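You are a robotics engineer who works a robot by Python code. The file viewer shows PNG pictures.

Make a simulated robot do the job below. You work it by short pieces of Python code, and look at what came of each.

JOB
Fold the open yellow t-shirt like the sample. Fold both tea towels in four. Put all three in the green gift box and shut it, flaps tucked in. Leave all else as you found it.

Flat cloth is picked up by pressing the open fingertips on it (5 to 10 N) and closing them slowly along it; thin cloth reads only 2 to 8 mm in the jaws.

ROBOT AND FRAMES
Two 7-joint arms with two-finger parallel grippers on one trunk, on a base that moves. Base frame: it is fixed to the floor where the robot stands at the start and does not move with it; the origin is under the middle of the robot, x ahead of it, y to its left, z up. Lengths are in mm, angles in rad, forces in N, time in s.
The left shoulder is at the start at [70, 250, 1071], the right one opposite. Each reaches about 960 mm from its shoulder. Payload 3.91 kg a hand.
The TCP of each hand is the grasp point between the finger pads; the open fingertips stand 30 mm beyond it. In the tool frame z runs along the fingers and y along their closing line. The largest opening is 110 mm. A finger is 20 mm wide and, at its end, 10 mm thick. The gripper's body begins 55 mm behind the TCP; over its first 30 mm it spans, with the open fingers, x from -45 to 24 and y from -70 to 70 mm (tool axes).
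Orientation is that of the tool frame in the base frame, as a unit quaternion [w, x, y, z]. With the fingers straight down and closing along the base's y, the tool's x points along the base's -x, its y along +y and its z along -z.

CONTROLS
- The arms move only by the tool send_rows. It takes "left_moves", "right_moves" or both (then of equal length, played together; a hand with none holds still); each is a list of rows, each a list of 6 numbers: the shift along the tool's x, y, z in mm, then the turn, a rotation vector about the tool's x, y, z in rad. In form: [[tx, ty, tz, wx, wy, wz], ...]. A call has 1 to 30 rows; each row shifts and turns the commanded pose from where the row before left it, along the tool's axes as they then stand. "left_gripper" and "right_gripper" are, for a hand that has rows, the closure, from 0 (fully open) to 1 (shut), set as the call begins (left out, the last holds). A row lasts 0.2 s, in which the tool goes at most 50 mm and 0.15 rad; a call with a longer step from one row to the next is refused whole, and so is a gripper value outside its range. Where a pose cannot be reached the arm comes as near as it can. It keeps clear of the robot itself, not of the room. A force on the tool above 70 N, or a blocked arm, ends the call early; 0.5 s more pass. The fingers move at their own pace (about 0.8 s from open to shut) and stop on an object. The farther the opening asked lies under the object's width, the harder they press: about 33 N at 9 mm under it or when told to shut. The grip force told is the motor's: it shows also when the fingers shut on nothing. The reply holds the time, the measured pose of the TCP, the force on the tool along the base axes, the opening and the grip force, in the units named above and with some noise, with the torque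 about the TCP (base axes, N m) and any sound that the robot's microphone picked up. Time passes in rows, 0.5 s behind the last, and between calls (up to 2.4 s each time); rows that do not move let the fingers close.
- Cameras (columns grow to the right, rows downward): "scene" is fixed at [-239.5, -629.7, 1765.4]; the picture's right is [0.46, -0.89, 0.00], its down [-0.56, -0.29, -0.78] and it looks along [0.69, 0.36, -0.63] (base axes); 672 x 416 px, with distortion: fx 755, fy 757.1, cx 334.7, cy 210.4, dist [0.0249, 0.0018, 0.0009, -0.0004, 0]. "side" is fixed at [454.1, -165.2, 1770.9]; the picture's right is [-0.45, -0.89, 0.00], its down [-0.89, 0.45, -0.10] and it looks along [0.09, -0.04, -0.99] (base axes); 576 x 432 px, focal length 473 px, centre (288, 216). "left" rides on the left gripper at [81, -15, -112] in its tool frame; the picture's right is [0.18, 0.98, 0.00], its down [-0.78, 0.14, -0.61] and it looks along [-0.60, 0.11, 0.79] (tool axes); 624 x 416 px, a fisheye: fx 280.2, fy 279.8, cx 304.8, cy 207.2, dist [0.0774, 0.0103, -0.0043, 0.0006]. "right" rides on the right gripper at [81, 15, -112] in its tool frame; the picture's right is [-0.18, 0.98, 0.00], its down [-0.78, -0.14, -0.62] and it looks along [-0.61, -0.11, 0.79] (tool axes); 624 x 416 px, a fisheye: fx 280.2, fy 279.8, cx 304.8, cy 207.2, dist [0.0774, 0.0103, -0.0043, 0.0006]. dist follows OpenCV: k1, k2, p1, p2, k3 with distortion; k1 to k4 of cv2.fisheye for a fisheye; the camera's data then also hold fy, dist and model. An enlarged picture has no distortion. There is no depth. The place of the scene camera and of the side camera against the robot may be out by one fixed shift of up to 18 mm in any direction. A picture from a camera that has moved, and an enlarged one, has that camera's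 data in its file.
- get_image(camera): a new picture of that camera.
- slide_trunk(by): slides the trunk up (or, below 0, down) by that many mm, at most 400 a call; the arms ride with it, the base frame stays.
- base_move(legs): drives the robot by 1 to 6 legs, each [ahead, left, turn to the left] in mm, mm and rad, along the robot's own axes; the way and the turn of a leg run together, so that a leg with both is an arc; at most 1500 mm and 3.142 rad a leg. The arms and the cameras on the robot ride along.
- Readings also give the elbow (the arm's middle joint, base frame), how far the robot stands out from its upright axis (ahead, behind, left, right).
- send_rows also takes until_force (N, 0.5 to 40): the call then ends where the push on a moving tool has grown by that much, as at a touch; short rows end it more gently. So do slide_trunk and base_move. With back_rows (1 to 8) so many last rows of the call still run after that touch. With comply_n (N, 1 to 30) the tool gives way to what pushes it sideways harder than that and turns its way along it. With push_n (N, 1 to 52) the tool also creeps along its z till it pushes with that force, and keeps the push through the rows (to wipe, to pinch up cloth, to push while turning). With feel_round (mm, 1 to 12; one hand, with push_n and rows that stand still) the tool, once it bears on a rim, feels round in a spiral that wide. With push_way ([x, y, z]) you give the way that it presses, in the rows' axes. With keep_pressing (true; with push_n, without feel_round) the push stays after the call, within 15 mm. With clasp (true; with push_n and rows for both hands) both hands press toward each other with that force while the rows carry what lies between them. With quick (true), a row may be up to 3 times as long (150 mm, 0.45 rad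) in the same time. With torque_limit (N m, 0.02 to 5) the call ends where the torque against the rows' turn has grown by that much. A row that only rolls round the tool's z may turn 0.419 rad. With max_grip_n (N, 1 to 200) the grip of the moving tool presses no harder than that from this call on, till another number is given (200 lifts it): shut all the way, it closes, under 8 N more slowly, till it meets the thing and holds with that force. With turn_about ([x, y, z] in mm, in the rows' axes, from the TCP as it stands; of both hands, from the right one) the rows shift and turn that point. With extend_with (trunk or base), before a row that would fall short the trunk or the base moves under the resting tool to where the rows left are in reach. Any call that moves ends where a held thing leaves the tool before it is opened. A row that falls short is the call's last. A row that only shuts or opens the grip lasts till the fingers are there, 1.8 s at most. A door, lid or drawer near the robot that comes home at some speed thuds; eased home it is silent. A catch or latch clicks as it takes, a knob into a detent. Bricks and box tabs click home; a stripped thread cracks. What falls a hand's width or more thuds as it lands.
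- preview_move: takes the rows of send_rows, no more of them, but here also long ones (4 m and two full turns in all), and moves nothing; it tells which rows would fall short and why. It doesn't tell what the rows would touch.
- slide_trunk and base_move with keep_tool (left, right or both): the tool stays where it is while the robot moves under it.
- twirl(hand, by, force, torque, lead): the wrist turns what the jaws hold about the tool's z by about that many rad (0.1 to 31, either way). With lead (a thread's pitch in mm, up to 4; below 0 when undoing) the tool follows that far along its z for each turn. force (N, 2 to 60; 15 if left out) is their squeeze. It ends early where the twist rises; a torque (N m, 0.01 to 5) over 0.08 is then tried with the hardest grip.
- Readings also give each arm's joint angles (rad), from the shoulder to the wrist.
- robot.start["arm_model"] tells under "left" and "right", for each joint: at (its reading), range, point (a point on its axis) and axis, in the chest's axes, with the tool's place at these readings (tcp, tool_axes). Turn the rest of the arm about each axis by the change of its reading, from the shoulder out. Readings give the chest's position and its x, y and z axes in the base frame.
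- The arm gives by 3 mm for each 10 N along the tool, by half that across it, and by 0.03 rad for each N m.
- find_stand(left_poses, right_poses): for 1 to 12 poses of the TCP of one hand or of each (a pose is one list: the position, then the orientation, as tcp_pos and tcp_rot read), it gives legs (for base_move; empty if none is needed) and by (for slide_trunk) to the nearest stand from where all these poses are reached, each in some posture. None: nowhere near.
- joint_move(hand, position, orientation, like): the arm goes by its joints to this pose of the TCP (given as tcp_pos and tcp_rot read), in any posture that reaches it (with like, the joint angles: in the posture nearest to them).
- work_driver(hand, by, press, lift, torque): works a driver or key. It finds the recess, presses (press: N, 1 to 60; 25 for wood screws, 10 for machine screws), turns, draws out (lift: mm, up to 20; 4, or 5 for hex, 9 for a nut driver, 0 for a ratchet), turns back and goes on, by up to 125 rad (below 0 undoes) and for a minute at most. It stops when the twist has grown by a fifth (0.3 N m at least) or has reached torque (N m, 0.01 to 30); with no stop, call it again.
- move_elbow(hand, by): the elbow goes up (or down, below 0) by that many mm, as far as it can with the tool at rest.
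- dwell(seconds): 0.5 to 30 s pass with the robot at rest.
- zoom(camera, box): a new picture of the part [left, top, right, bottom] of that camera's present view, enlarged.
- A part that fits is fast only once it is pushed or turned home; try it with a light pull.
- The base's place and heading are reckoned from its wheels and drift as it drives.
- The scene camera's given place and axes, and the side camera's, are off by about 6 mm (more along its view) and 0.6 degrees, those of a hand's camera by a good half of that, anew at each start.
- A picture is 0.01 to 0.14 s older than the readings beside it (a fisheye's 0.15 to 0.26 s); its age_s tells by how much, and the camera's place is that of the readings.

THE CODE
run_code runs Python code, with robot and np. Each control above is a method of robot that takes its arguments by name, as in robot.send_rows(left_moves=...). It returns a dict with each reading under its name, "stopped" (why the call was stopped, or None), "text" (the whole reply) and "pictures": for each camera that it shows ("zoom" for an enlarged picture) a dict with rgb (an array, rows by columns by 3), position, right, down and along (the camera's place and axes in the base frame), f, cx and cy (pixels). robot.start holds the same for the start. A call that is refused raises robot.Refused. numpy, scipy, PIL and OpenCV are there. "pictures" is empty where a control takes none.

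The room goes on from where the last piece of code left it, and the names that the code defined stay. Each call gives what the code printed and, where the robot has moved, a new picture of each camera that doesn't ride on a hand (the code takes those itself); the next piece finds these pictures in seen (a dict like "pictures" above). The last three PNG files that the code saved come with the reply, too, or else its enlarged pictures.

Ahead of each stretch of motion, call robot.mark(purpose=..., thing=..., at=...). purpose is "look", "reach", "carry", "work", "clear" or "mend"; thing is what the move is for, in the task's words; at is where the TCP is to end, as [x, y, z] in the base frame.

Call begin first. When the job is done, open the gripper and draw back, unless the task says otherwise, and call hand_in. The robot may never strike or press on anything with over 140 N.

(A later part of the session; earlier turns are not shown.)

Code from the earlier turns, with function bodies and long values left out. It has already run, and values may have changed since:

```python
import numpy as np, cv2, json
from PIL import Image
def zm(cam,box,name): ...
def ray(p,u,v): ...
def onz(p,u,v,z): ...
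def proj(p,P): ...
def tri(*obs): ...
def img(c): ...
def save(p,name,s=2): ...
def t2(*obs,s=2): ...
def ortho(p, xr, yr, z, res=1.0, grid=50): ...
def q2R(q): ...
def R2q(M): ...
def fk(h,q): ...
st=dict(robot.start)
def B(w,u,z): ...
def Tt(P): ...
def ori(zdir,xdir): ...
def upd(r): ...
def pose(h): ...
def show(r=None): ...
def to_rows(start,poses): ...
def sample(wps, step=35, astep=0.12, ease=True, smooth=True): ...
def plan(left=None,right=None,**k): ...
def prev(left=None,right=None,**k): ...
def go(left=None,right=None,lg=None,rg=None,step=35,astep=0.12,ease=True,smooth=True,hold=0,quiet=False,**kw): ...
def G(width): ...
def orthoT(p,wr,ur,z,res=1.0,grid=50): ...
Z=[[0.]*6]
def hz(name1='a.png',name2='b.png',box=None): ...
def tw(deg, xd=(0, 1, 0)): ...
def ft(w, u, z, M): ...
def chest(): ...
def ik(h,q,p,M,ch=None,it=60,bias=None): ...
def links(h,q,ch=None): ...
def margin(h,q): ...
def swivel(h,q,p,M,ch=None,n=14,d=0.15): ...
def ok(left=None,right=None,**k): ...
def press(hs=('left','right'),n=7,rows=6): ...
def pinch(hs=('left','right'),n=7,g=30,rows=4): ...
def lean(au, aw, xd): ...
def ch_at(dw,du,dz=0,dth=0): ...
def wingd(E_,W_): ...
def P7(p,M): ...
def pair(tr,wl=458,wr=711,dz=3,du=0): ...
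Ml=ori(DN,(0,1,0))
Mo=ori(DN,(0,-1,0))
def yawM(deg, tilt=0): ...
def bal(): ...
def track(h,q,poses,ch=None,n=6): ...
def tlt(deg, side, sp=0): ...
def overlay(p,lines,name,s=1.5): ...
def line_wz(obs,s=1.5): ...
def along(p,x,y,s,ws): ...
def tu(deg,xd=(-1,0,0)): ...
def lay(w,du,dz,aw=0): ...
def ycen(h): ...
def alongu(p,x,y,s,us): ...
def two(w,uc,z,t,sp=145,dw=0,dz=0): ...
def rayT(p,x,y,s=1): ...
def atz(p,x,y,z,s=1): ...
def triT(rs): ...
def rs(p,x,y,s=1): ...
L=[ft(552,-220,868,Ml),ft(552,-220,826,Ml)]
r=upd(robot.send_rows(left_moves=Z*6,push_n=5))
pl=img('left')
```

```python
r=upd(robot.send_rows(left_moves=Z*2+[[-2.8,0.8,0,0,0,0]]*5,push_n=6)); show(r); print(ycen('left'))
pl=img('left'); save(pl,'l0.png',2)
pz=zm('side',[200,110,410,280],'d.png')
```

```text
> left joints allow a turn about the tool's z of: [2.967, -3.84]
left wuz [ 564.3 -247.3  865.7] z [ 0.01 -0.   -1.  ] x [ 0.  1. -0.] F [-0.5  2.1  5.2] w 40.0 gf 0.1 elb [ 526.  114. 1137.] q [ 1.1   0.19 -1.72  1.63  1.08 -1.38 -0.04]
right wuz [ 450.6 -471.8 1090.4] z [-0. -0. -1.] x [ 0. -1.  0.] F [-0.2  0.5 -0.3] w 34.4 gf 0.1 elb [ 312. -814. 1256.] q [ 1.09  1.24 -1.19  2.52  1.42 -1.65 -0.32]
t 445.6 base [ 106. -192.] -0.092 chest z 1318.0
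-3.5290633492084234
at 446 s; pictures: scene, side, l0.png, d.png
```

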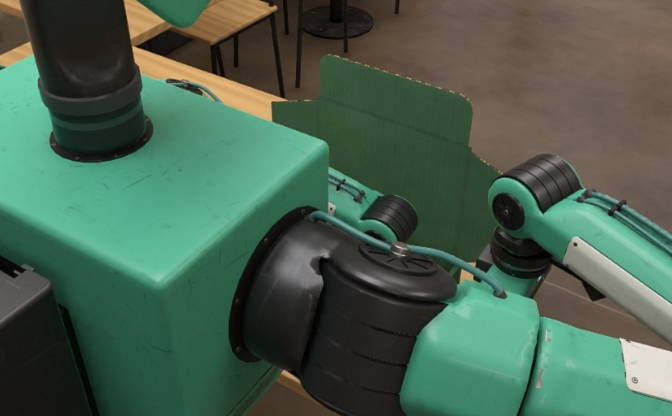

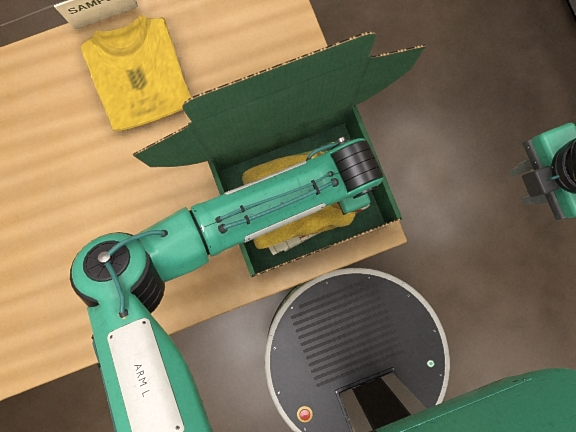

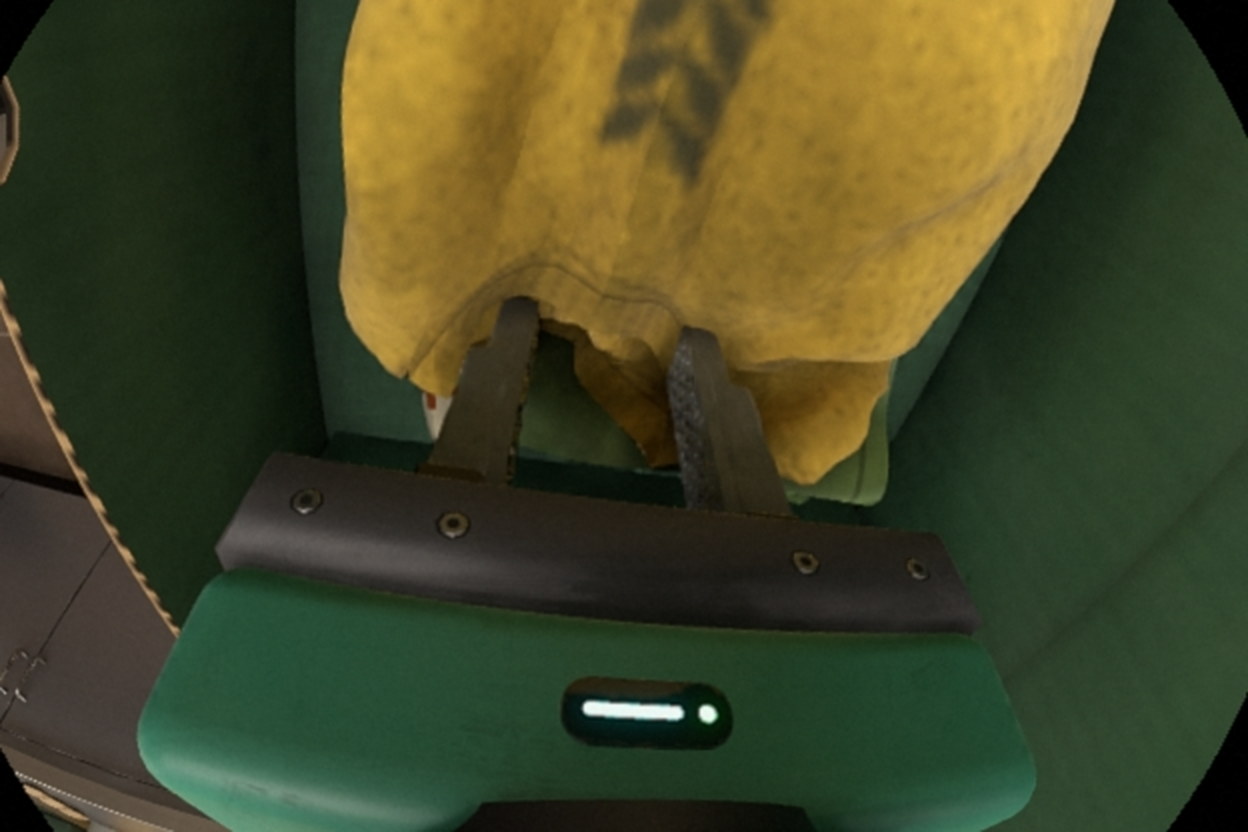

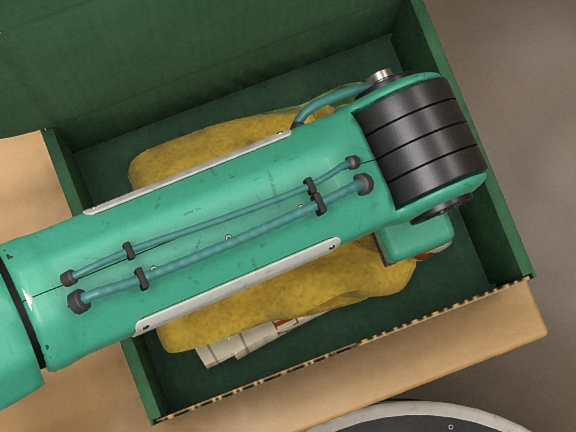

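```python
r=upd(robot.send_rows(left_moves=Z*2,left_gripper=G(66),push_n=4)); show(r); print(ycen('left'))
pl=img('left'); save(pl,'l0.png',2)
```

```text
> left_mean force: [-0.21, 1.22, 5.24]
  > right_mean force: [-0.1, 0.36, -0.4]
  > left joints allow a turn about the tool's z of: [2.967, -3.84]
left wuz [ 564.8 -247.6  867.4] z [-0. -0. -1.] x [ 0.  1. -0.] F [-0.4  1.   3.7] w 65.4 gf 0.0 elb [ 526.  115. 1137.] q [ 1.1   0.19 -1.72  1.63  1.09 -1.38 -0.05]
right wuz [ 450.7 -472.  1090.3] z [-0. -0. -1.] x [ 0. -1.  0.] F [-0.   0.1 -0.3] w 34.4 gf 0.0 elb [ 312. -814. 1256.] q [ 1.09  1.24 -1.19  2.52  1.42 -1.65 -0.32]
t 446.7 base [ 106. -192.] -0.092 chest z 1317.9
4.38421795330069
at 447 s; pictures: scene, side, l0.png
```

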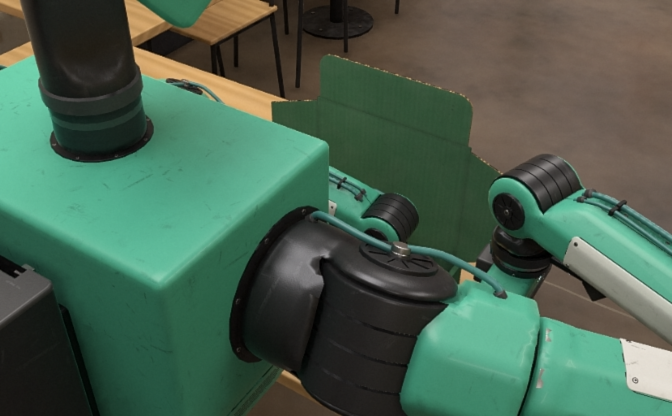

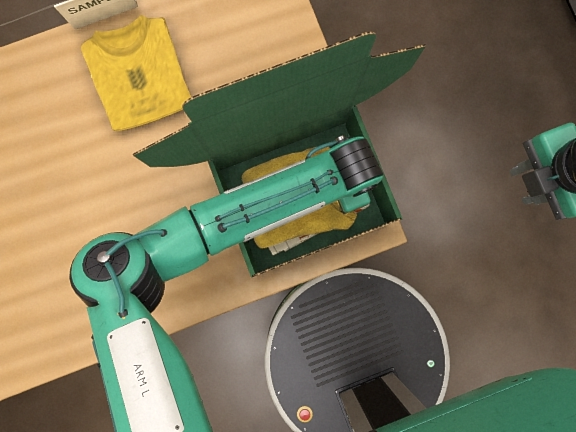

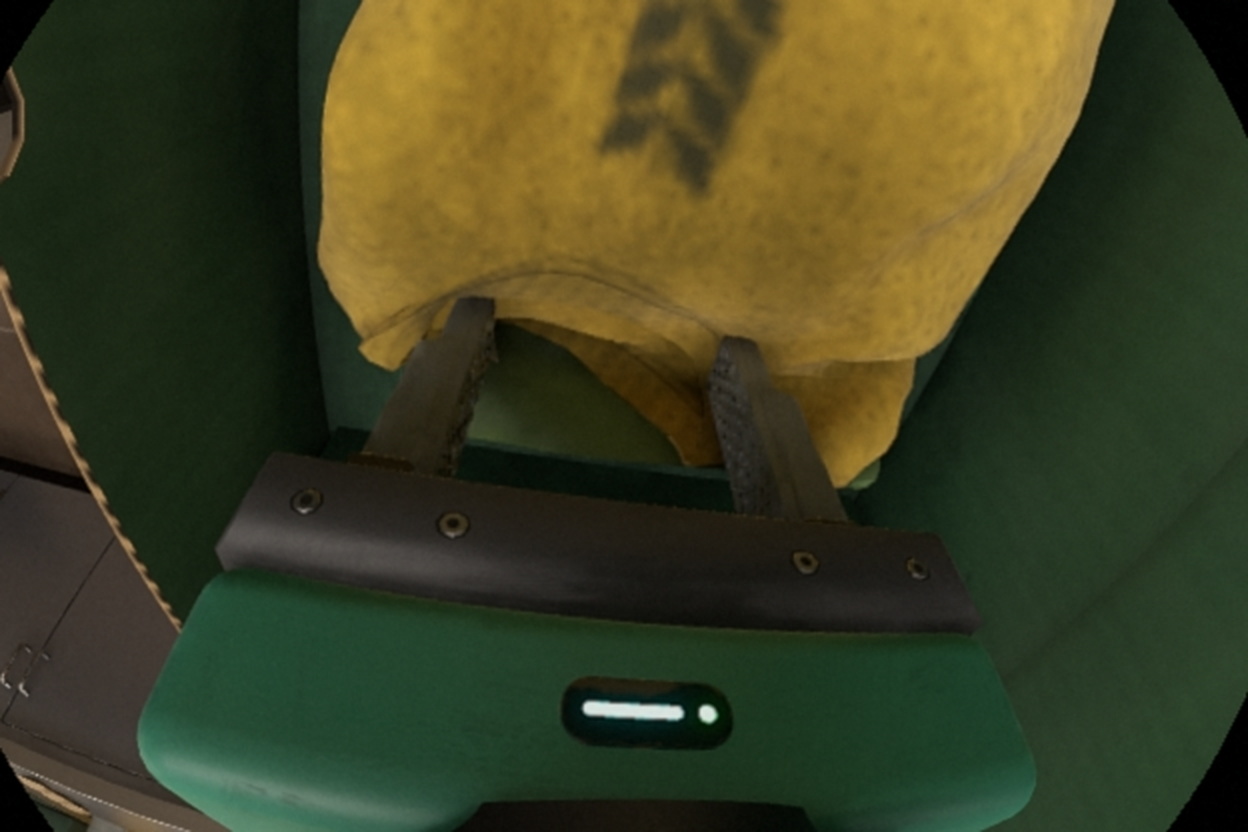

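```python
L=[ft(565,-247,880,Ml),ft(565,-215,960,Ml),ft(575,-30,1075,Ml)]
robot.mark(purpose="clear",thing="folded yellow t-shirt",at=list(map(float,B(575,-30,1105))))
if ok(L,None,step=28):
    r=go(L,None,step=28)
pl=img('left'); save(pl,'l.png',2)
pz=zm('side',[200,110,410,280],'d.png')
a=orthoT(pz,(440,720),(-360,-20),860,res=0.5,grid=50); (a if isinstance(a,Image.Image) else Image.fromarray(a)).save('o.png')
```

```text
14 rows: every row is in reach
  > left joints allow a turn about the tool's z of: [2.793, -3.142]
left wuz [ 573.3  -30.  1102.8] z [ 0. -0. -1.] x [-0.  1. -0.] F [ 0.1 -0.3  0. ] w 66.0 gf 0.0 elb [ 465.  327. 1271.] q [ 1.4   0.78 -1.44  2.14  1.47 -1.64 -0.23]
right wuz [ 451.1 -471.6 1090.3] z [-0. -0. -1.] x [ 0. -1.  0.] F [ 0.1 -0.3 -0.4] w 34.4 gf 0.0 elb [ 312. -814. 1257.] q [ 1.09  1.24 -1.19  2.52  1.42 -1.65 -0.33]
t 450.1 base [ 106. -192.] -0.092 chest z 1318.8
at 450 s; pictures: scene, side, l.png, d.png, o.png
```

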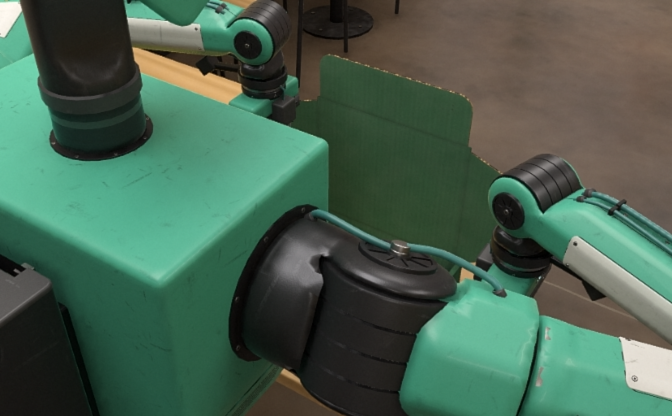

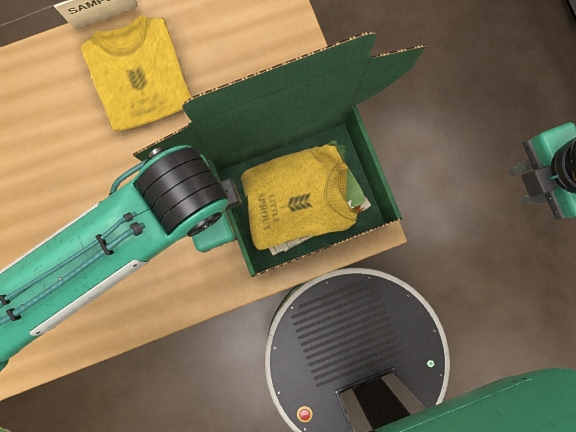

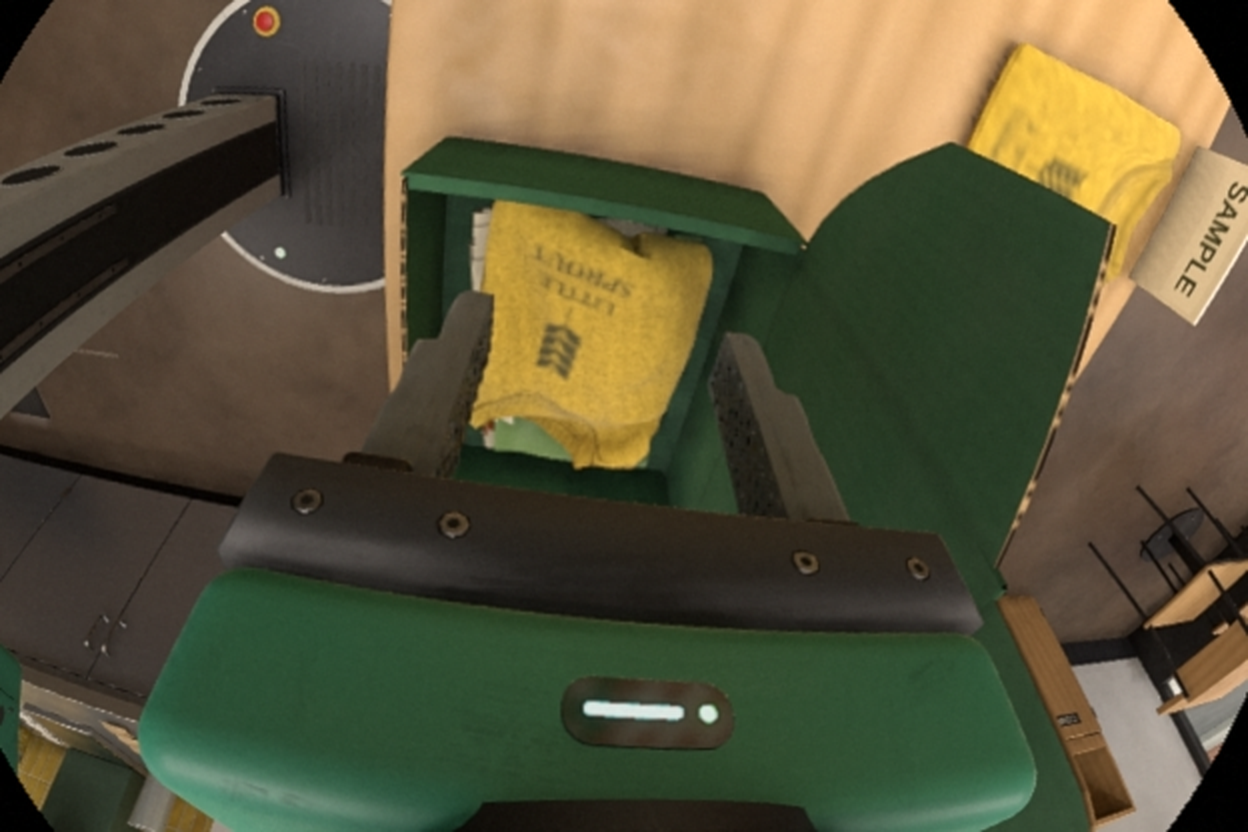

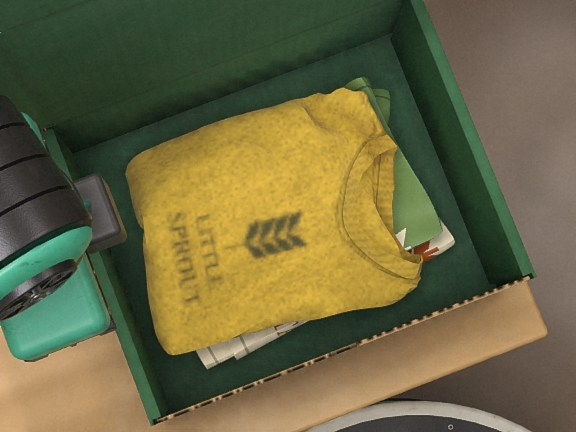

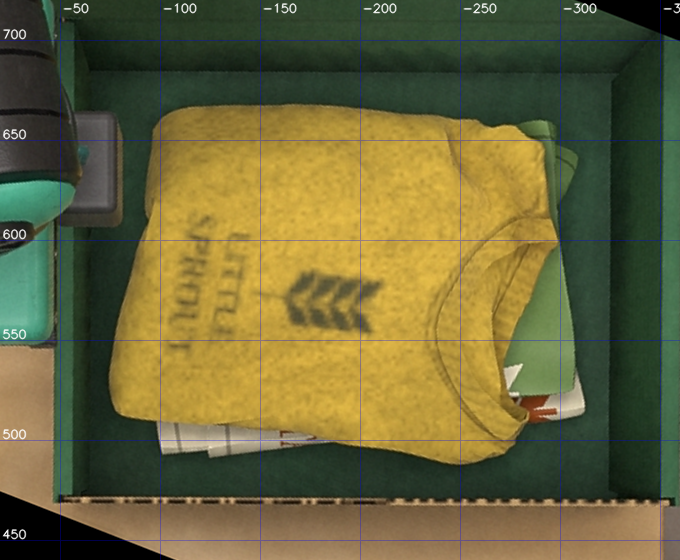

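```python
pL=img('left')
pS=zm('side',[120,10,440,250],'d.png')
pC=zm('scene',[250,30,550,260],'s.png')
for k,(x,y) in dict(hinge=(805,246),c1=(840,203),c2=(900,162),corner=(953,143),tip=(1116,226),mid=(1060,420),crease=(1003,578),notch=(1003,597)).items():
    print(k,along(pL,x,y,2,[684,690,696]))
for k,(x,y) in dict(fl=(403,176),bl=(803,246),bl_in=(799,254)).items(): print(k,atz(pL,x,y,922,2).round(1))
for k,(x,y) in dict(fl0=(447,137),bl0=(763,192)).items(): print(k,atz(pL,x,y,817,2).round(1))
```

```text
hinge [[684.0, -36.0, 925.0], [690.0, -40.0, 912.0], [696.0, -44.0, 898.0]]
c1 [[684.0, -3.0, 948.0], [690.0, -6.0, 936.0], [696.0, -8.0, 923.0]]
c2 [[684.0, 29.0, 990.0], [690.0, 28.0, 979.0], [696.0, 27.0, 968.0]]
corner [[684.0, 45.0, 1021.0], [690.0, 45.0, 1012.0], [696.0, 45.0, 1003.0]]
tip [[684.0, 46.0, 1105.0], [690.0, 45.0, 1100.0], [696.0, 45.0, 1094.0]]
mid [[684.0, -2.0, 1122.0], [690.0, -5.0, 1118.0], [696.0, -7.0, 1113.0]]
crease [[684.0, -44.0, 1140.0], [690.0, -48.0, 1137.0], [696.0, -53.0, 1133.0]]
notch [[684.0, -47.0, 1144.0], [690.0, -51.0, 1141.0], [696.0, -56.0, 1138.0]]
fl [462.3 -36.3 922. ]
bl [684.3 -37.5 922. ]
bl_in [683.6 -42.6 922. ]
fl0 [459.4 -36.  817. ]
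bl0 [686.1 -36.  817. ]
at 450 s; pictures: d.png, s.png
```

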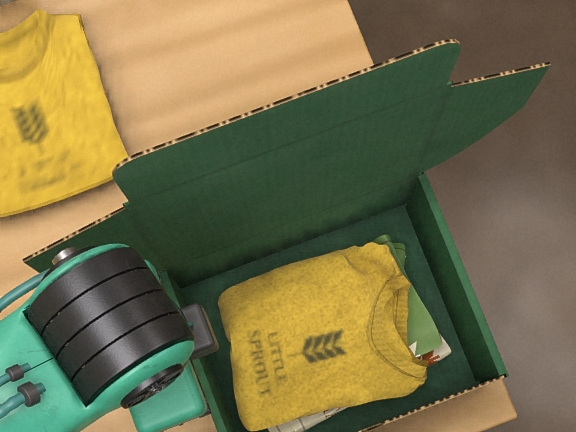

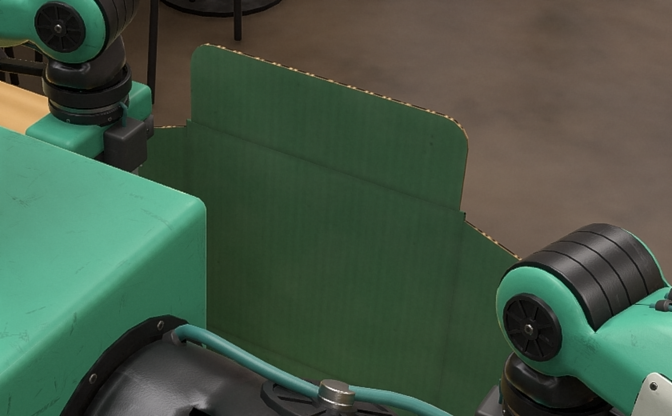

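```python
print('L tip',triT([rayT(pL,1116,226,2),rs(pS,23,260)]))
print('L crease top',triT([rayT(pL,1003,578,2),rs(pS,124,208)]))
for z in (1100,1110,1120): 
    o,d=rs(pS,549,64); print('R tip',(o+d*(z-o[2])/d[2]).round(1))
for z in (1135,1145): 
    o,d=rs(pS,452,86); print('R crease',(o+d*(z-o[2])/d[2]).round(1))
o,d=rs(pS,426,172); print('R hinge',(o+d*(922-o[2])/d[2]).round(1))
o,d=rs(pS,508,377); print('R front',(o+d*(922-o[2])/d[2]).round(1))
for z in (1215,1225):
    o,d=rs(pS,440,42); print('flap R',(o+d*(z-o[2])/d[2]).round(1))
    o,d=rs(pS,128,160); print('flap L',(o+d*(z-o[2])/d[2]).round(1))
print('scene notch L',along(pC,188,122,1,[686,692]),'R',along(pC,465,213,1,[686,692]))
print('scene flap top L',along(pC,208,44,1,[686,692]),'R',along(pC,448,118,1,[686,692]))
pR=img('right'); save(pR,'r.png',2)
for k,(x,y) in dict(hinge=(330,470),corner=(201,480),tip=(124,604)).items(): print('Rcam',k,along(pR,x,y,2,[686,692,698]))
print('R tip',triT([rayT(pR,124,604,2),rs(pS,549,64)]))
print('R hinge',triT([rayT(pR,330,470,2),rs(pS,426,172)]))
print(st['trunk travel left (down, up)'])
```

```text
L tip (array([ 689.9,   46.9, 1100.7]), [1.7, 1.7])
L crease top (array([ 687.2,  -45.4, 1138.7]), [0.6, 0.6])
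R tip [ 688.  -408.3 1100. ]
R tip [ 684.6 -403.7 1110. ]
R tip [ 681.3 -399.2 1120. ]
R crease [ 687.3 -315.2 1135. ]
R crease [ 683.8 -311.9 1145. ]
R hinge [ 687.2 -326.6  922. ]
R front [ 461.9 -323.2  922. ]
flap R [ 690.9 -292.8 1215. ]
flap L [ 690.6  -65.9 1215. ]
flap R [ 686.8 -289.4 1225. ]
flap L [ 686.6  -66.6 1225. ]
scene notch L [[686.0, -60.0, 1152.0], [692.0, -56.0, 1148.0]] R [[686.0, -325.0, 1153.0], [692.0, -323.0, 1149.0]]
scene flap top L [[686.0, -82.0, 1233.0], [692.0, -78.0, 1229.0]] R [[686.0, -301.0, 1232.0], [692.0, -298.0, 1228.0]]
Rcam hinge [[686.0, -325.0, 922.0], [692.0, -320.0, 916.0], [698.0, -314.0, 909.0]]
Rcam corner [[686.0, -408.0, 1018.0], [692.0, -404.0, 1014.0], [698.0, -401.0, 1009.0]]
Rcam tip [[686.0, -406.0, 1099.0], [692.0, -402.0, 1096.0], [698.0, -399.0, 1094.0]]
R tip (array([ 686.9, -407. , 1099.6]), [1.6, 1.6])
R hinge (array([ 686.2, -325.9,  923. ]), [0.8, 0.8])
[-753.0, 187.0]
at 450 s; pictures: r.png
```

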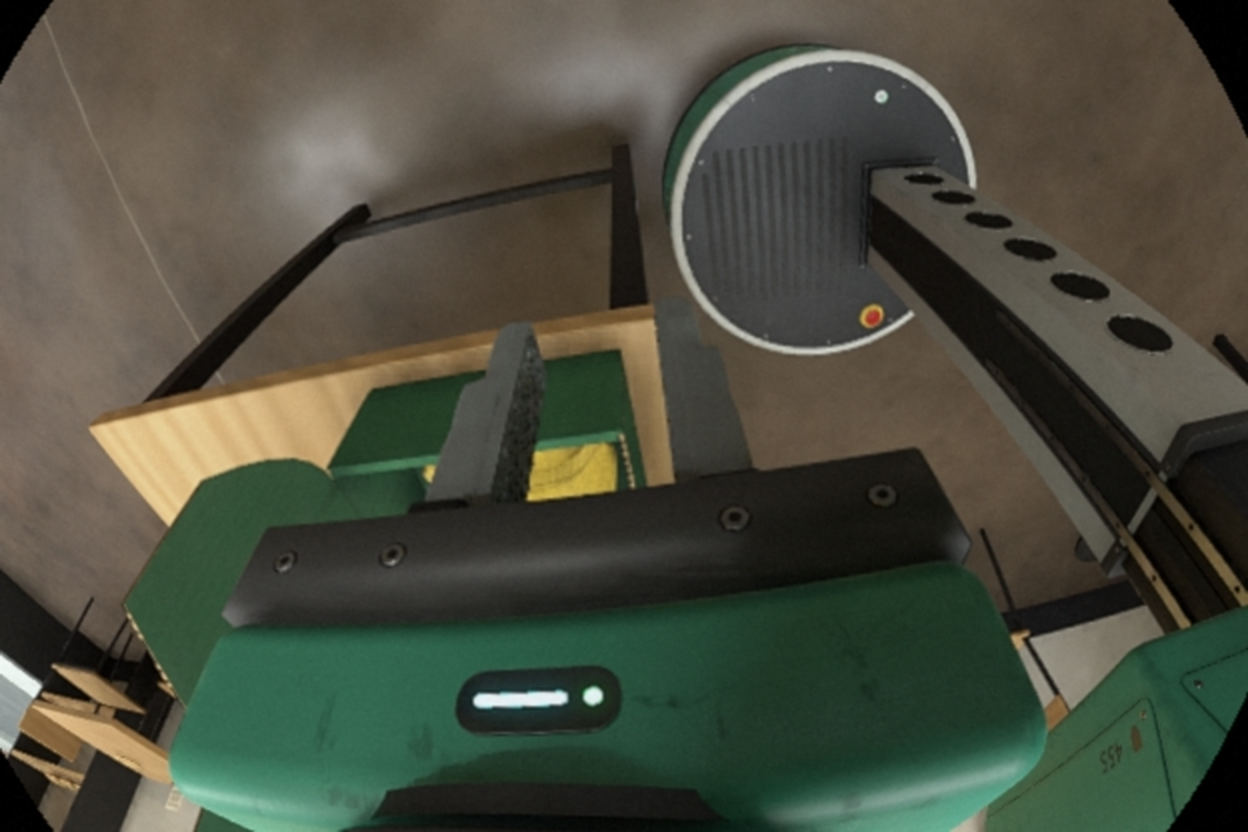

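```python
HW,HZ=687.,922.
UC={'left':-48.,'right':-314.}; SG={'left':1,'right':-1}
def wing(h,phi,e,d=70,s=162,beta=0,dw=0,du=0):
    ph,ee,b=np.radians([phi,e,beta])
    es=np.array([-np.cos(ee),0,np.sin(ee)]); en=np.array([-np.sin(ee),0,-np.cos(ee)]); eo=np.array([0,SG[h],0.])
    ed=np.cos(ph)*eo+np.sin(ph)*en
    P=np.array([HW+dw,UC[h]+du,HZ])+s*es+d*ed
    M=ori(-es*np.cos(b)+ed*np.sin(b),ed)
    return ft(*P,M)
for dz in (100,170):
    print('dz',dz)
    for h in ('left','right'):
        q=np.array(st[h+'_joint angles'])
        poses=[wing(h,0,90,s=230),wing(h,0,90),wing(h,50,90),wing(h,100,90),wing(h,95,60),wing(h,93,45),wing(h,92,33)]
        track(h,q,poses,ch_at(0,0,dz))
```

```text
dz 100
left [ 687.   22. 1182.] q [ 1.39  0.77 -1.45  1.78  1.44 -1.59 -0.57] m 0.42 E [ 470.  323. 1367.] W [ 687.   22. 1372.] e 0.0
left [ 687.   22. 1114.] q [ 1.3   0.75 -1.5   1.74  1.36 -1.49 -0.58] m 0.52 E [ 468.  319. 1339.] W [ 687.   22. 1304.] e 0.0
left [ 633.   -3. 1114.] q [ 1.24  0.77 -1.46  1.91  1.3  -1.54  0.43] m 0.47 E [ 458.  323. 1322.] W [ 633.   -3. 1304.] e 0.0
left [ 618.  -60. 1114.] q [ 1.18  0.64 -1.4   1.92  1.25 -1.61  1.42] m 0.4 E [ 481.  284. 1295.] W [ 618.  -60. 1304.] e 0.0
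left [ 531.  -54. 1053.] q [ 1.    0.74 -1.66  2.31  0.41 -1.54  1.71] m 0.2 E [ 431.  315. 1250.] W [ 436.  -54. 1218.] e 0.0
left [ 502.  -52. 1008.] q [ 0.86  0.73 -1.84  2.29 -0.11 -1.57  1.82] m 0.22 E [ 405.  311. 1211.] W [ 367.  -52. 1143.] e 0.0
left [488. -50. 968.] q [ 0.75  0.69 -1.95  2.17 -0.47 -1.59  1.92] m 0.34 E [ 387.  299. 1180.] W [ 328.  -50. 1071.] e 0.0
right [ 687. -384. 1182.] q [ 1.23  0.71 -1.24  1.78  1.34 -1.73 -0.55] m 0.28 E [ 478. -685. 1319.] W [ 687. -384. 1372.] e 0.0
right [ 687. -384. 1114.] q [ 1.14  0.7  -1.29  1.74  1.25 -1.62 -0.58] m 0.39 E [ 469. -683. 1292.] W [ 687. -384. 1304.] e 0.0
right [ 633. -359. 1114.] q [ 1.04  0.69 -1.21  1.91  1.19 -1.7   0.42] m 0.31 E [ 457. -682. 1265.] W [ 633. -359. 1304.] e 0.0
right [ 618. -302. 1114.] q [ 0.97  0.55 -1.14  1.91  1.11 -1.8   1.38] m 0.2 E [ 471. -633. 1227.] W [ 618. -302. 1304.] e 0.0
right [ 531. -308. 1053.] q [ 0.78  0.68 -1.43  2.29  0.34 -1.65  1.57] m 0.22 E [ 407. -676. 1190.] W [ 436. -308. 1218.] e 0.0
right [ 502. -310. 1008.] q [ 0.66  0.69 -1.63  2.27 -0.16 -1.59  1.67] m 0.24 E [ 373. -680. 1164.] W [ 367. -310. 1143.] e 0.0
right [ 488. -312.  968.] q [ 0.57  0.67 -1.75  2.15 -0.53 -1.56  1.78] m 0.36 E [ 350. -674. 1143.] W [ 328. -311. 1071.] e 0.0
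dz 170
left [ 687.   22. 1182.] q [ 1.3   0.75 -1.51  1.74  1.35 -1.48 -0.58] m 0.52 E [ 468.  318. 1408.] W [ 687.   22. 1372.] e 0.0
left [ 687.   22. 1114.] q [ 1.21  0.72 -1.55  1.67  1.28 -1.38 -0.6 ] m 0.62 E [ 466.  310. 1379.] W [ 687.   22. 1304.] e 0.0
left [ 633.   -3. 1114.] q [ 1.13  0.74 -1.49  1.84  1.2  -1.45  0.4 ] m 0.56 E [ 452.  315. 1358.] W [ 633.   -3. 1304.] e 0.0
left [ 618.  -60. 1114.] q [ 1.04  0.62 -1.41  1.85  1.12 -1.54  1.37] m 0.46 E [ 465.  277. 1323.] W [ 618.  -60. 1304.] e 0.0
left [ 531.  -54. 1053.] q [ 0.84  0.73 -1.65  2.18  0.26 -1.44  1.68] m 0.33 E [ 403.  310. 1278.] W [ 436.  -54. 1218.] e 0.0
left [ 502.  -52. 1008.] q [ 0.69  0.71 -1.78  2.12 -0.23 -1.44  1.82] m 0.39 E [ 372.  305. 1243.] W [ 367.  -52. 1143.] e 0.0
left [488. -50. 968.] q [ 0.59  0.66 -1.86  1.97 -0.57 -1.46  1.95] m 0.54 E [ 351.  290. 1215.] W [ 328.  -50. 1071.] e 0.0
right [ 687. -384. 1182.] q [ 1.13  0.7  -1.28  1.74  1.25 -1.62 -0.58] m 0.39 E [ 469. -683. 1360.] W [ 687. -384. 1372.] e 0.0
right [ 687. -384. 1114.] q [ 1.05  0.68 -1.33  1.67  1.17 -1.51 -0.61] m 0.49 E [ 461. -676. 1333.] W [ 687. -384. 1304.] e 0.0
right [ 633. -359. 1114.] q [ 0.93  0.68 -1.24  1.84  1.08 -1.6   0.38] m 0.41 E [ 442. -676. 1302.] W [ 633. -359. 1304.] e 0.0
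right [ 618. -302. 1114.] q [ 0.84  0.53 -1.14  1.84  0.97 -1.72  1.3 ] m 0.28 E [ 446. -627. 1258.] W [ 618. -302. 1304.] e 0.0
right [ 531. -308. 1053.] q [ 0.62  0.66 -1.41  2.16  0.19 -1.52  1.52] m 0.35 E [ 370. -672. 1225.] W [ 436. -308. 1218.] e 0.0
right [ 502. -310. 1008.] q [ 0.49  0.67 -1.56  2.1  -0.29 -1.44  1.66] m 0.41 E [ 332. -674. 1203.] W [ 367. -310. 1143.] e 0.0
right [ 488. -312.  968.] q [ 0.41  0.64 -1.64  1.96 -0.64 -1.4   1.8 ] m 0.56 E [ 308. -664. 1183.] W [ 328. -311. 1071.] e 0.0
at 450 s; pictures: none, as the robot has not moved
```

```python
robot.mark(purpose="reach",thing="green gift box, side flaps of the lid",at=list(map(float,B(687,22,1114))))
r=upd(robot.slide_trunk(by=120))
L=[ft(640,15,1180,Ml),wing('left',0,90,s=215)]
Rr=[ft(610,-402,1175,Mo),wing('right',0,90,s=215)]
if ok(L,Rr,step=35):
    r=go(L,Rr,lg=G(30),rg=G(30),step=35,hold=1)
pl=img('left'); pr=img('right'); save(pl,'l.png',2); save(pr,'r.png',2)
```

```text
9 rows: every row is in reach
  > left joints allow a turn about the tool's z of: [2.443, -3.665]
  > right joints allow a turn about the tool's z of: [3.665, -2.443]
left wuz [ 686.4   21.9 1168.4] z [ 0. -0. -1.] x [-0.  1. -0.] F [-0.   0.1  0.1] w 30.0 gf 0.1 elb [ 466.  323. 1373.] q [ 1.34  0.77 -1.47  1.78  1.4  -1.54 -0.56]
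right wuz [ 687.3 -383.2 1167.7] z [-0. -0. -1.] x [-0. -1.  0.] F [-0.   0.3 -0.3] w 30.4 gf 0.0 elb [ 472. -686. 1323.] q [ 1.18  0.7  -1.25  1.78  1.29 -1.69 -0.55]
t 455.2 base [ 106. -192.] -0.092 chest z 1438.2
at 455 s; pictures: scene, side, l.png, r.png
```

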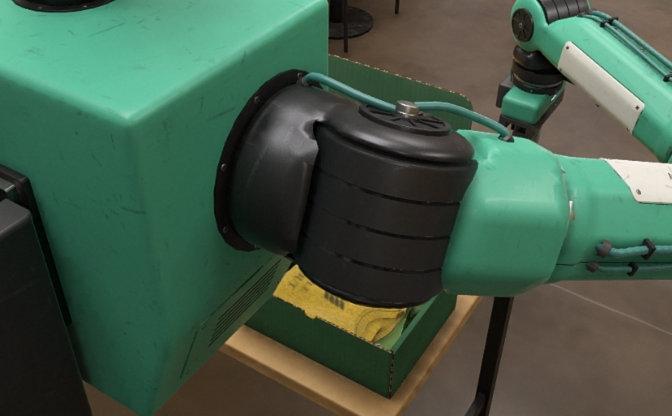

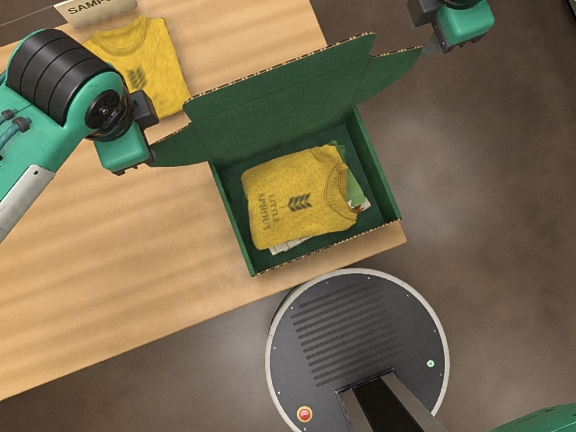

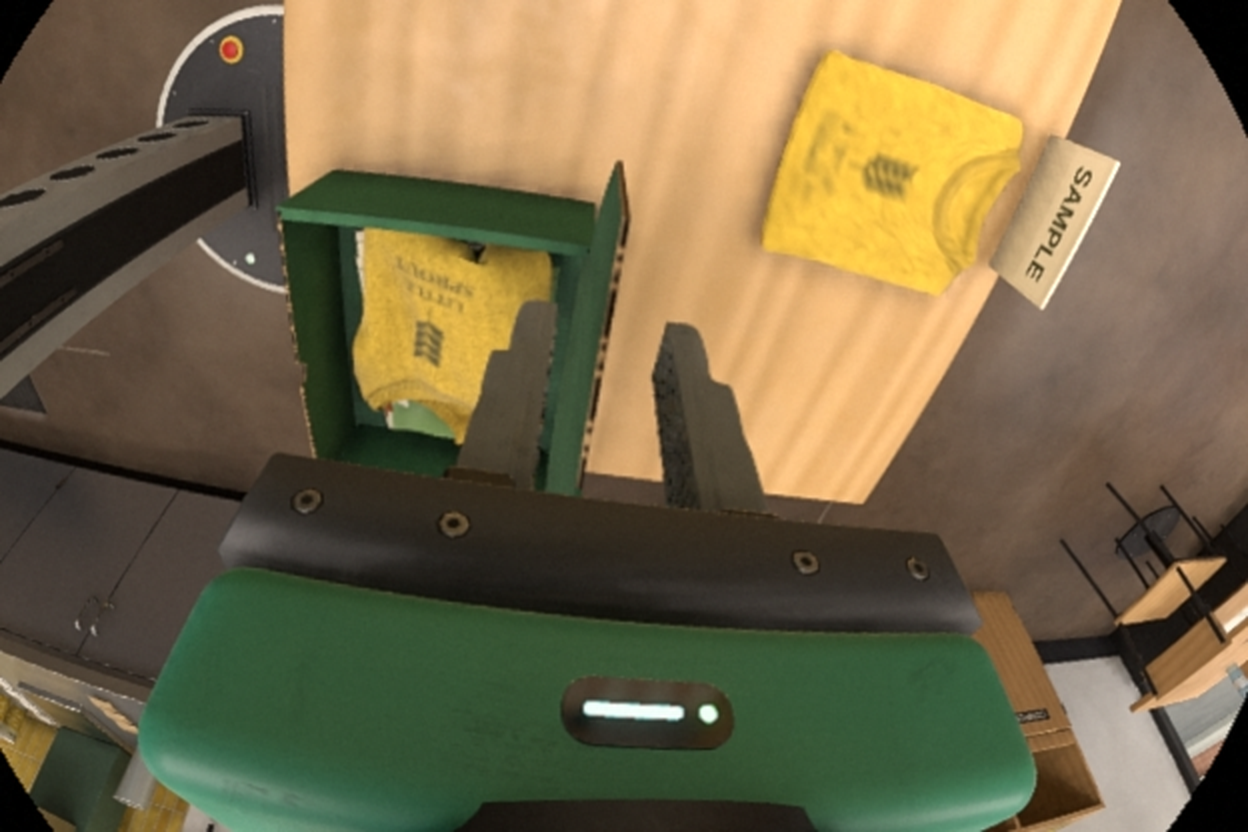

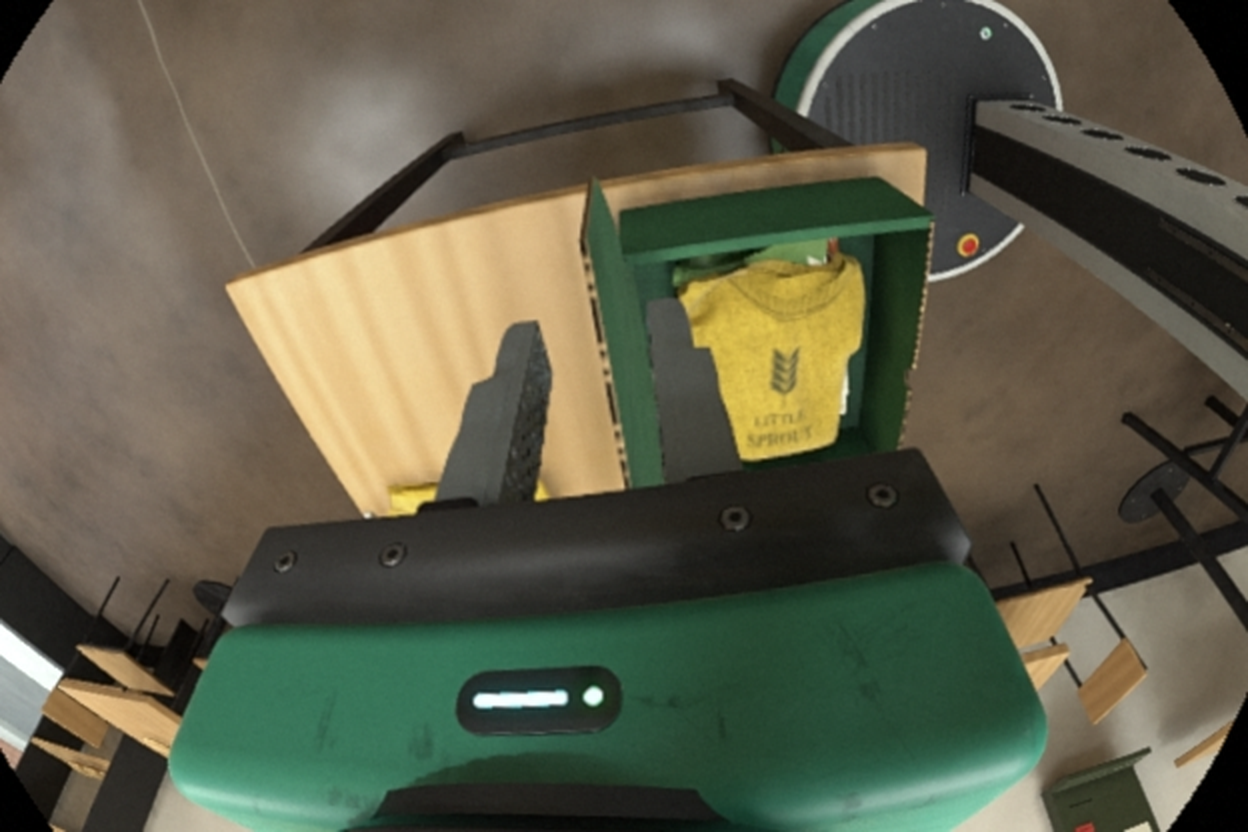

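```python
print('L tip',triT([rayT(pL,1116,226,2),rayT(pl,628,218,2)]))
print('L corner',triT([rayT(pL,953,143,2),rayT(pl,619,161,2)]))
print('L edge',alongu(pl,582,480,2,[-30,-40,-48]), [atz(pl,582,480,z,2).round(1) for z in (1130,1135,1140)])
print('L hinge',atz(pl,588,246,922,2).round(1), 'fl',atz(pl,279,212,922,2).round(1))
print('R tip',triT([rayT(pR,124,604,2),rayT(pr,583,238,2)]))
print('R corner',triT([rayT(pR,201,480,2),rayT(pr,593,178,2)]))
print('R edge',[atz(pr,628,485,z,2).round(1) for z in (1130,1135,1140)])
print('R hinge',atz(pr,623,258,922,2).round(1), 'fr',atz(pr,934,214,922,2).round(1),'fr in',atz(pr,930,226,922,2).round(1))
print('table corner',atz(pr,924,148,817,2).round(1),atz(pr,226,286,817,2).round(1))
# fingertip check
for h,p,pts in (('left',pl,[(556,303),(667,324)]),('right',pr,[(538,322),(648,299)])):
    print(h,[atz(p,x,y,1138,2).round(1) for x,y in pts])
```

```text
L tip (array([ 687.1,   45.9, 1102. ]), [0.4, 0.4])
L corner (array([ 685.5,   45.7, 1018.6]), [0.4, 0.4])
L edge [[685.0, -30.0, 1146.0], [686.0, -40.0, 1136.0], [687.0, -48.0, 1128.0]] [array([ 686.9,  -46. , 1130. ]), array([ 686.4,  -41.1, 1135. ]), array([ 685.8,  -36.1, 1140. ])]
L hinge [681.1 -35.1 922. ] fl [461.4 -37.3 922. ]
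R tip (array([ 694. , -400.7, 1095.4]), [0.5, 0.5])
R corner (array([ 693. , -401.8, 1012.8]), [1.5, 1.5])
R edge [array([ 693.4, -315.3, 1130. ]), array([ 692.7, -320.3, 1135. ]), array([ 692. , -325.2, 1140. ])]
R hinge [ 690.2 -321.1  922. ] fr [ 468.8 -323.7  922. ] fr in [ 471.2 -314.9  922. ]
table corner [ 423.4 -343.9  817. ] [1086.  -341.9  817. ]
left [array([ 668.5,   29.7, 1138. ]), array([ 700.9,   28.6, 1138. ])]
right [array([ 706.9, -392.6, 1138. ]), array([ 674.8, -394. , 1138. ])]
at 455 s; pictures: none, as the robot has not moved
```

```python
HWs={'left':688.,'right':690.}; UC={'left':-48.,'right':-311.}
def wing(h,phi,e,d=70,s=162,beta=0,dw=0,du=0):
    ph,ee,b=np.radians([phi,e,beta])
    es=np.array([-np.cos(ee),0,np.sin(ee)]); en=np.array([-np.sin(ee),0,-np.cos(ee)]); eo=np.array([0,SG[h],0.])
    ed=np.cos(ph)*eo+np.sin(ph)*en
    P=np.array([HWs[h]+dw,UC[h]+du,HZ])+s*es+d*ed
    M=ori(-es*np.cos(b)+ed*np.sin(b),ed)
    return ft(*P,M)
def FT(r=None):
    r=r or st
    for h in ('left','right'):
        print(h,'F',Tt(np.array(r[h+'_force'])).round(1),'T',Tt(np.array(r[h+'_ft_torque'])).round(3),'w',r[h+'_grip_width'],'gf',r[h+'_finger_force'])
L=[wing('left',0,90)]; Rr=[wing('right',0,90)]
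if ok(L,Rr,step=18):
    r=go(L,Rr,step=18,quiet=True); FT()
    r=upd(robot.send_rows(left_moves=Z*5,right_moves=Z*5,left_gripper=1.0,right_gripper=1.0,max_grip_n=15)); show(r); FT()
pl=img('left'); pr=img('right'); save(pl,'l.png',1.5); save(pr,'r.png',1.5)
```

```text
5 rows: every row is in reach
left F [ 0.  -0.2 -0.3] T [ 0.021 -0.008  0.01 ] w 30.0 gf 0.2
right F [-0.3  0.4 -0.7] T [-0.023 -0.073  0.   ] w 30.4 gf 0.0
  > left_mean force: [0.23, -0.06, -0.05]
  > right_mean force: [-0.07, -0.11, -0.11]
  > left joints allow a turn about the tool's z of: [2.443, -3.665]
  > right joints allow a turn about the tool's z of: [3.84, -2.443]
left wuz [ 688.4   22.  1114.2] z [-0. -0. -1.] x [-0.  1. -0.] F [ 0.4 -0.1  0. ] w 2.5 gf 17.5 elb [ 464.  318. 1352.] q [ 1.28  0.75 -1.52  1.74  1.34 -1.46 -0.58]
right wuz [ 690.6 -380.8 1114.1] z [-0. -0. -1.] x [ 0.01 -1.    0.  ] F [-0.  -0.8 -0.3] w 2.2 gf 17.4 elb [ 468. -680. 1305.] q [ 1.12  0.69 -1.31  1.73  1.23 -1.6  -0.58]
t 459.2 base [ 106. -192.] -0.092 chest z 1438.6
left F [ 0.4 -0.1  0. ] T [ 0.022 -0.018  0.02 ] w 2.5 gf 17.5
right F [-0.  -0.8 -0.3] T [-0.002  0.02   0.03 ] w 2.2 gf 17.4
at 459 s; pictures: scene, side, l.png, r.png
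```

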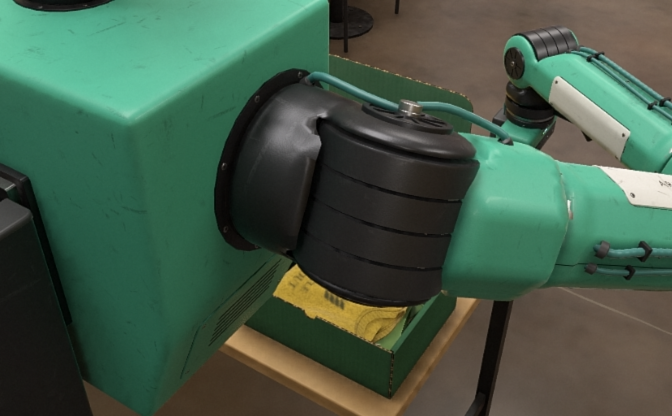

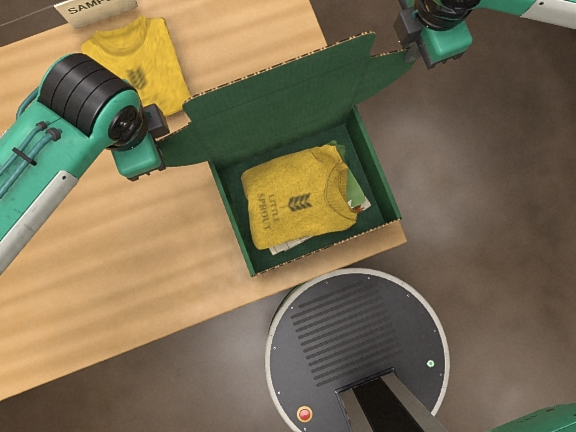

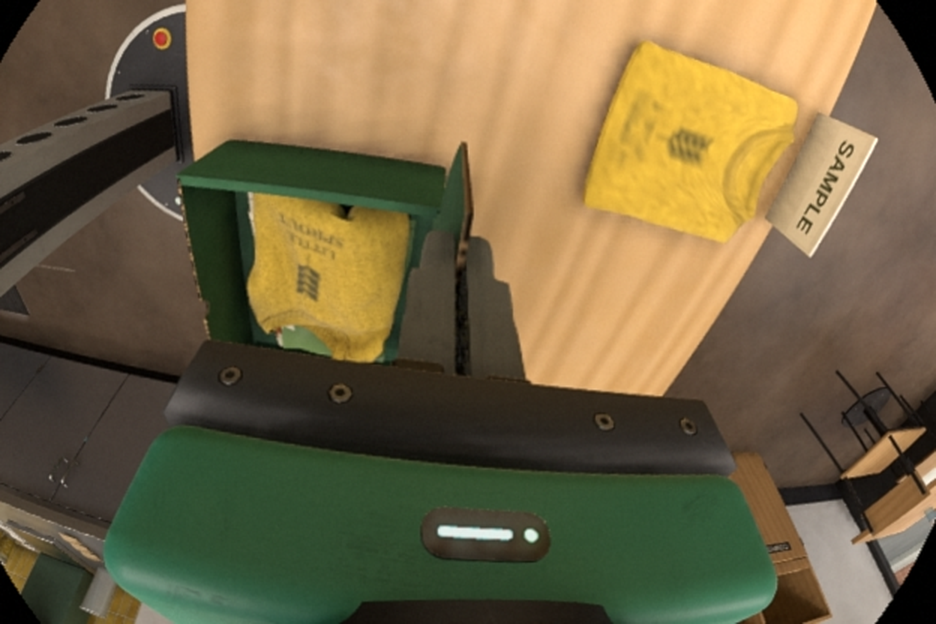

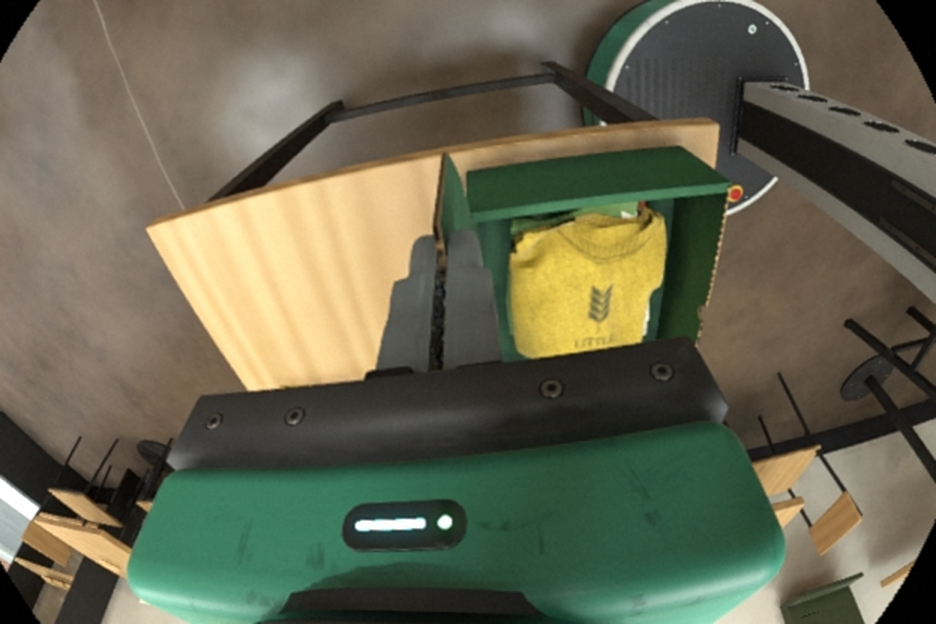

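```python
robot.mark(purpose="work",thing="green gift box, fold in the lid's side flaps",at=list(map(float,B(618,-58,1114))))
ph=[12,24,36,48]
L=[wing('left',a,90) for a in ph]; Rr=[wing('right',a,90) for a in ph]
if ok(L,Rr,step=12,astep=0.11):
    r=go(L,Rr,step=12,astep=0.11,hold=2); FT()
pl=img('left'); pr=img('right'); save(pl,'l.png',1.5); save(pr,'r.png',1.5)
```

```text
9 rows: every row is in reach
  > left_mean force: [0.85, 1.83, 1.5]
  > right_mean force: [-0.75, -0.23, 1.79]
  > left joints allow a turn about the tool's z of: [3.316, -2.793]
  > right joints allow a turn about the tool's z of: [2.793, -3.491]
left wuz [ 6.3540e+02 -8.0000e-01  1.1145e+03] z [ 0.01  0.   -1.  ] x [-0.74  0.67 -0.  ] F [0.4 2.  2.2] w 2.5 gf 17.7 elb [ 454.  323. 1335.] q [ 1.21  0.77 -1.47  1.91  1.27 -1.51  0.39]
right wuz [ 637.7 -357.3 1114.4] z [ 0.01 -0.   -1.  ] x [-0.74 -0.67 -0.  ] F [0.1 0.3 1.9] w 2.5 gf 17.7 elb [ 454. -680. 1277.] q [ 1.02  0.69 -1.23  1.89  1.16 -1.67  0.39]
t 461.8 base [ 106. -192.] -0.092 chest z 1438.4
left F [0.4 2.  2.2] T [-0.099 -0.019 -0.07 ] w 2.5 gf 17.7
right F [0.1 0.3 1.9] T [0.005 0.051 0.19 ] w 2.5 gf 17.7
at 462 s; pictures: scene, side, l.png, r.png
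```

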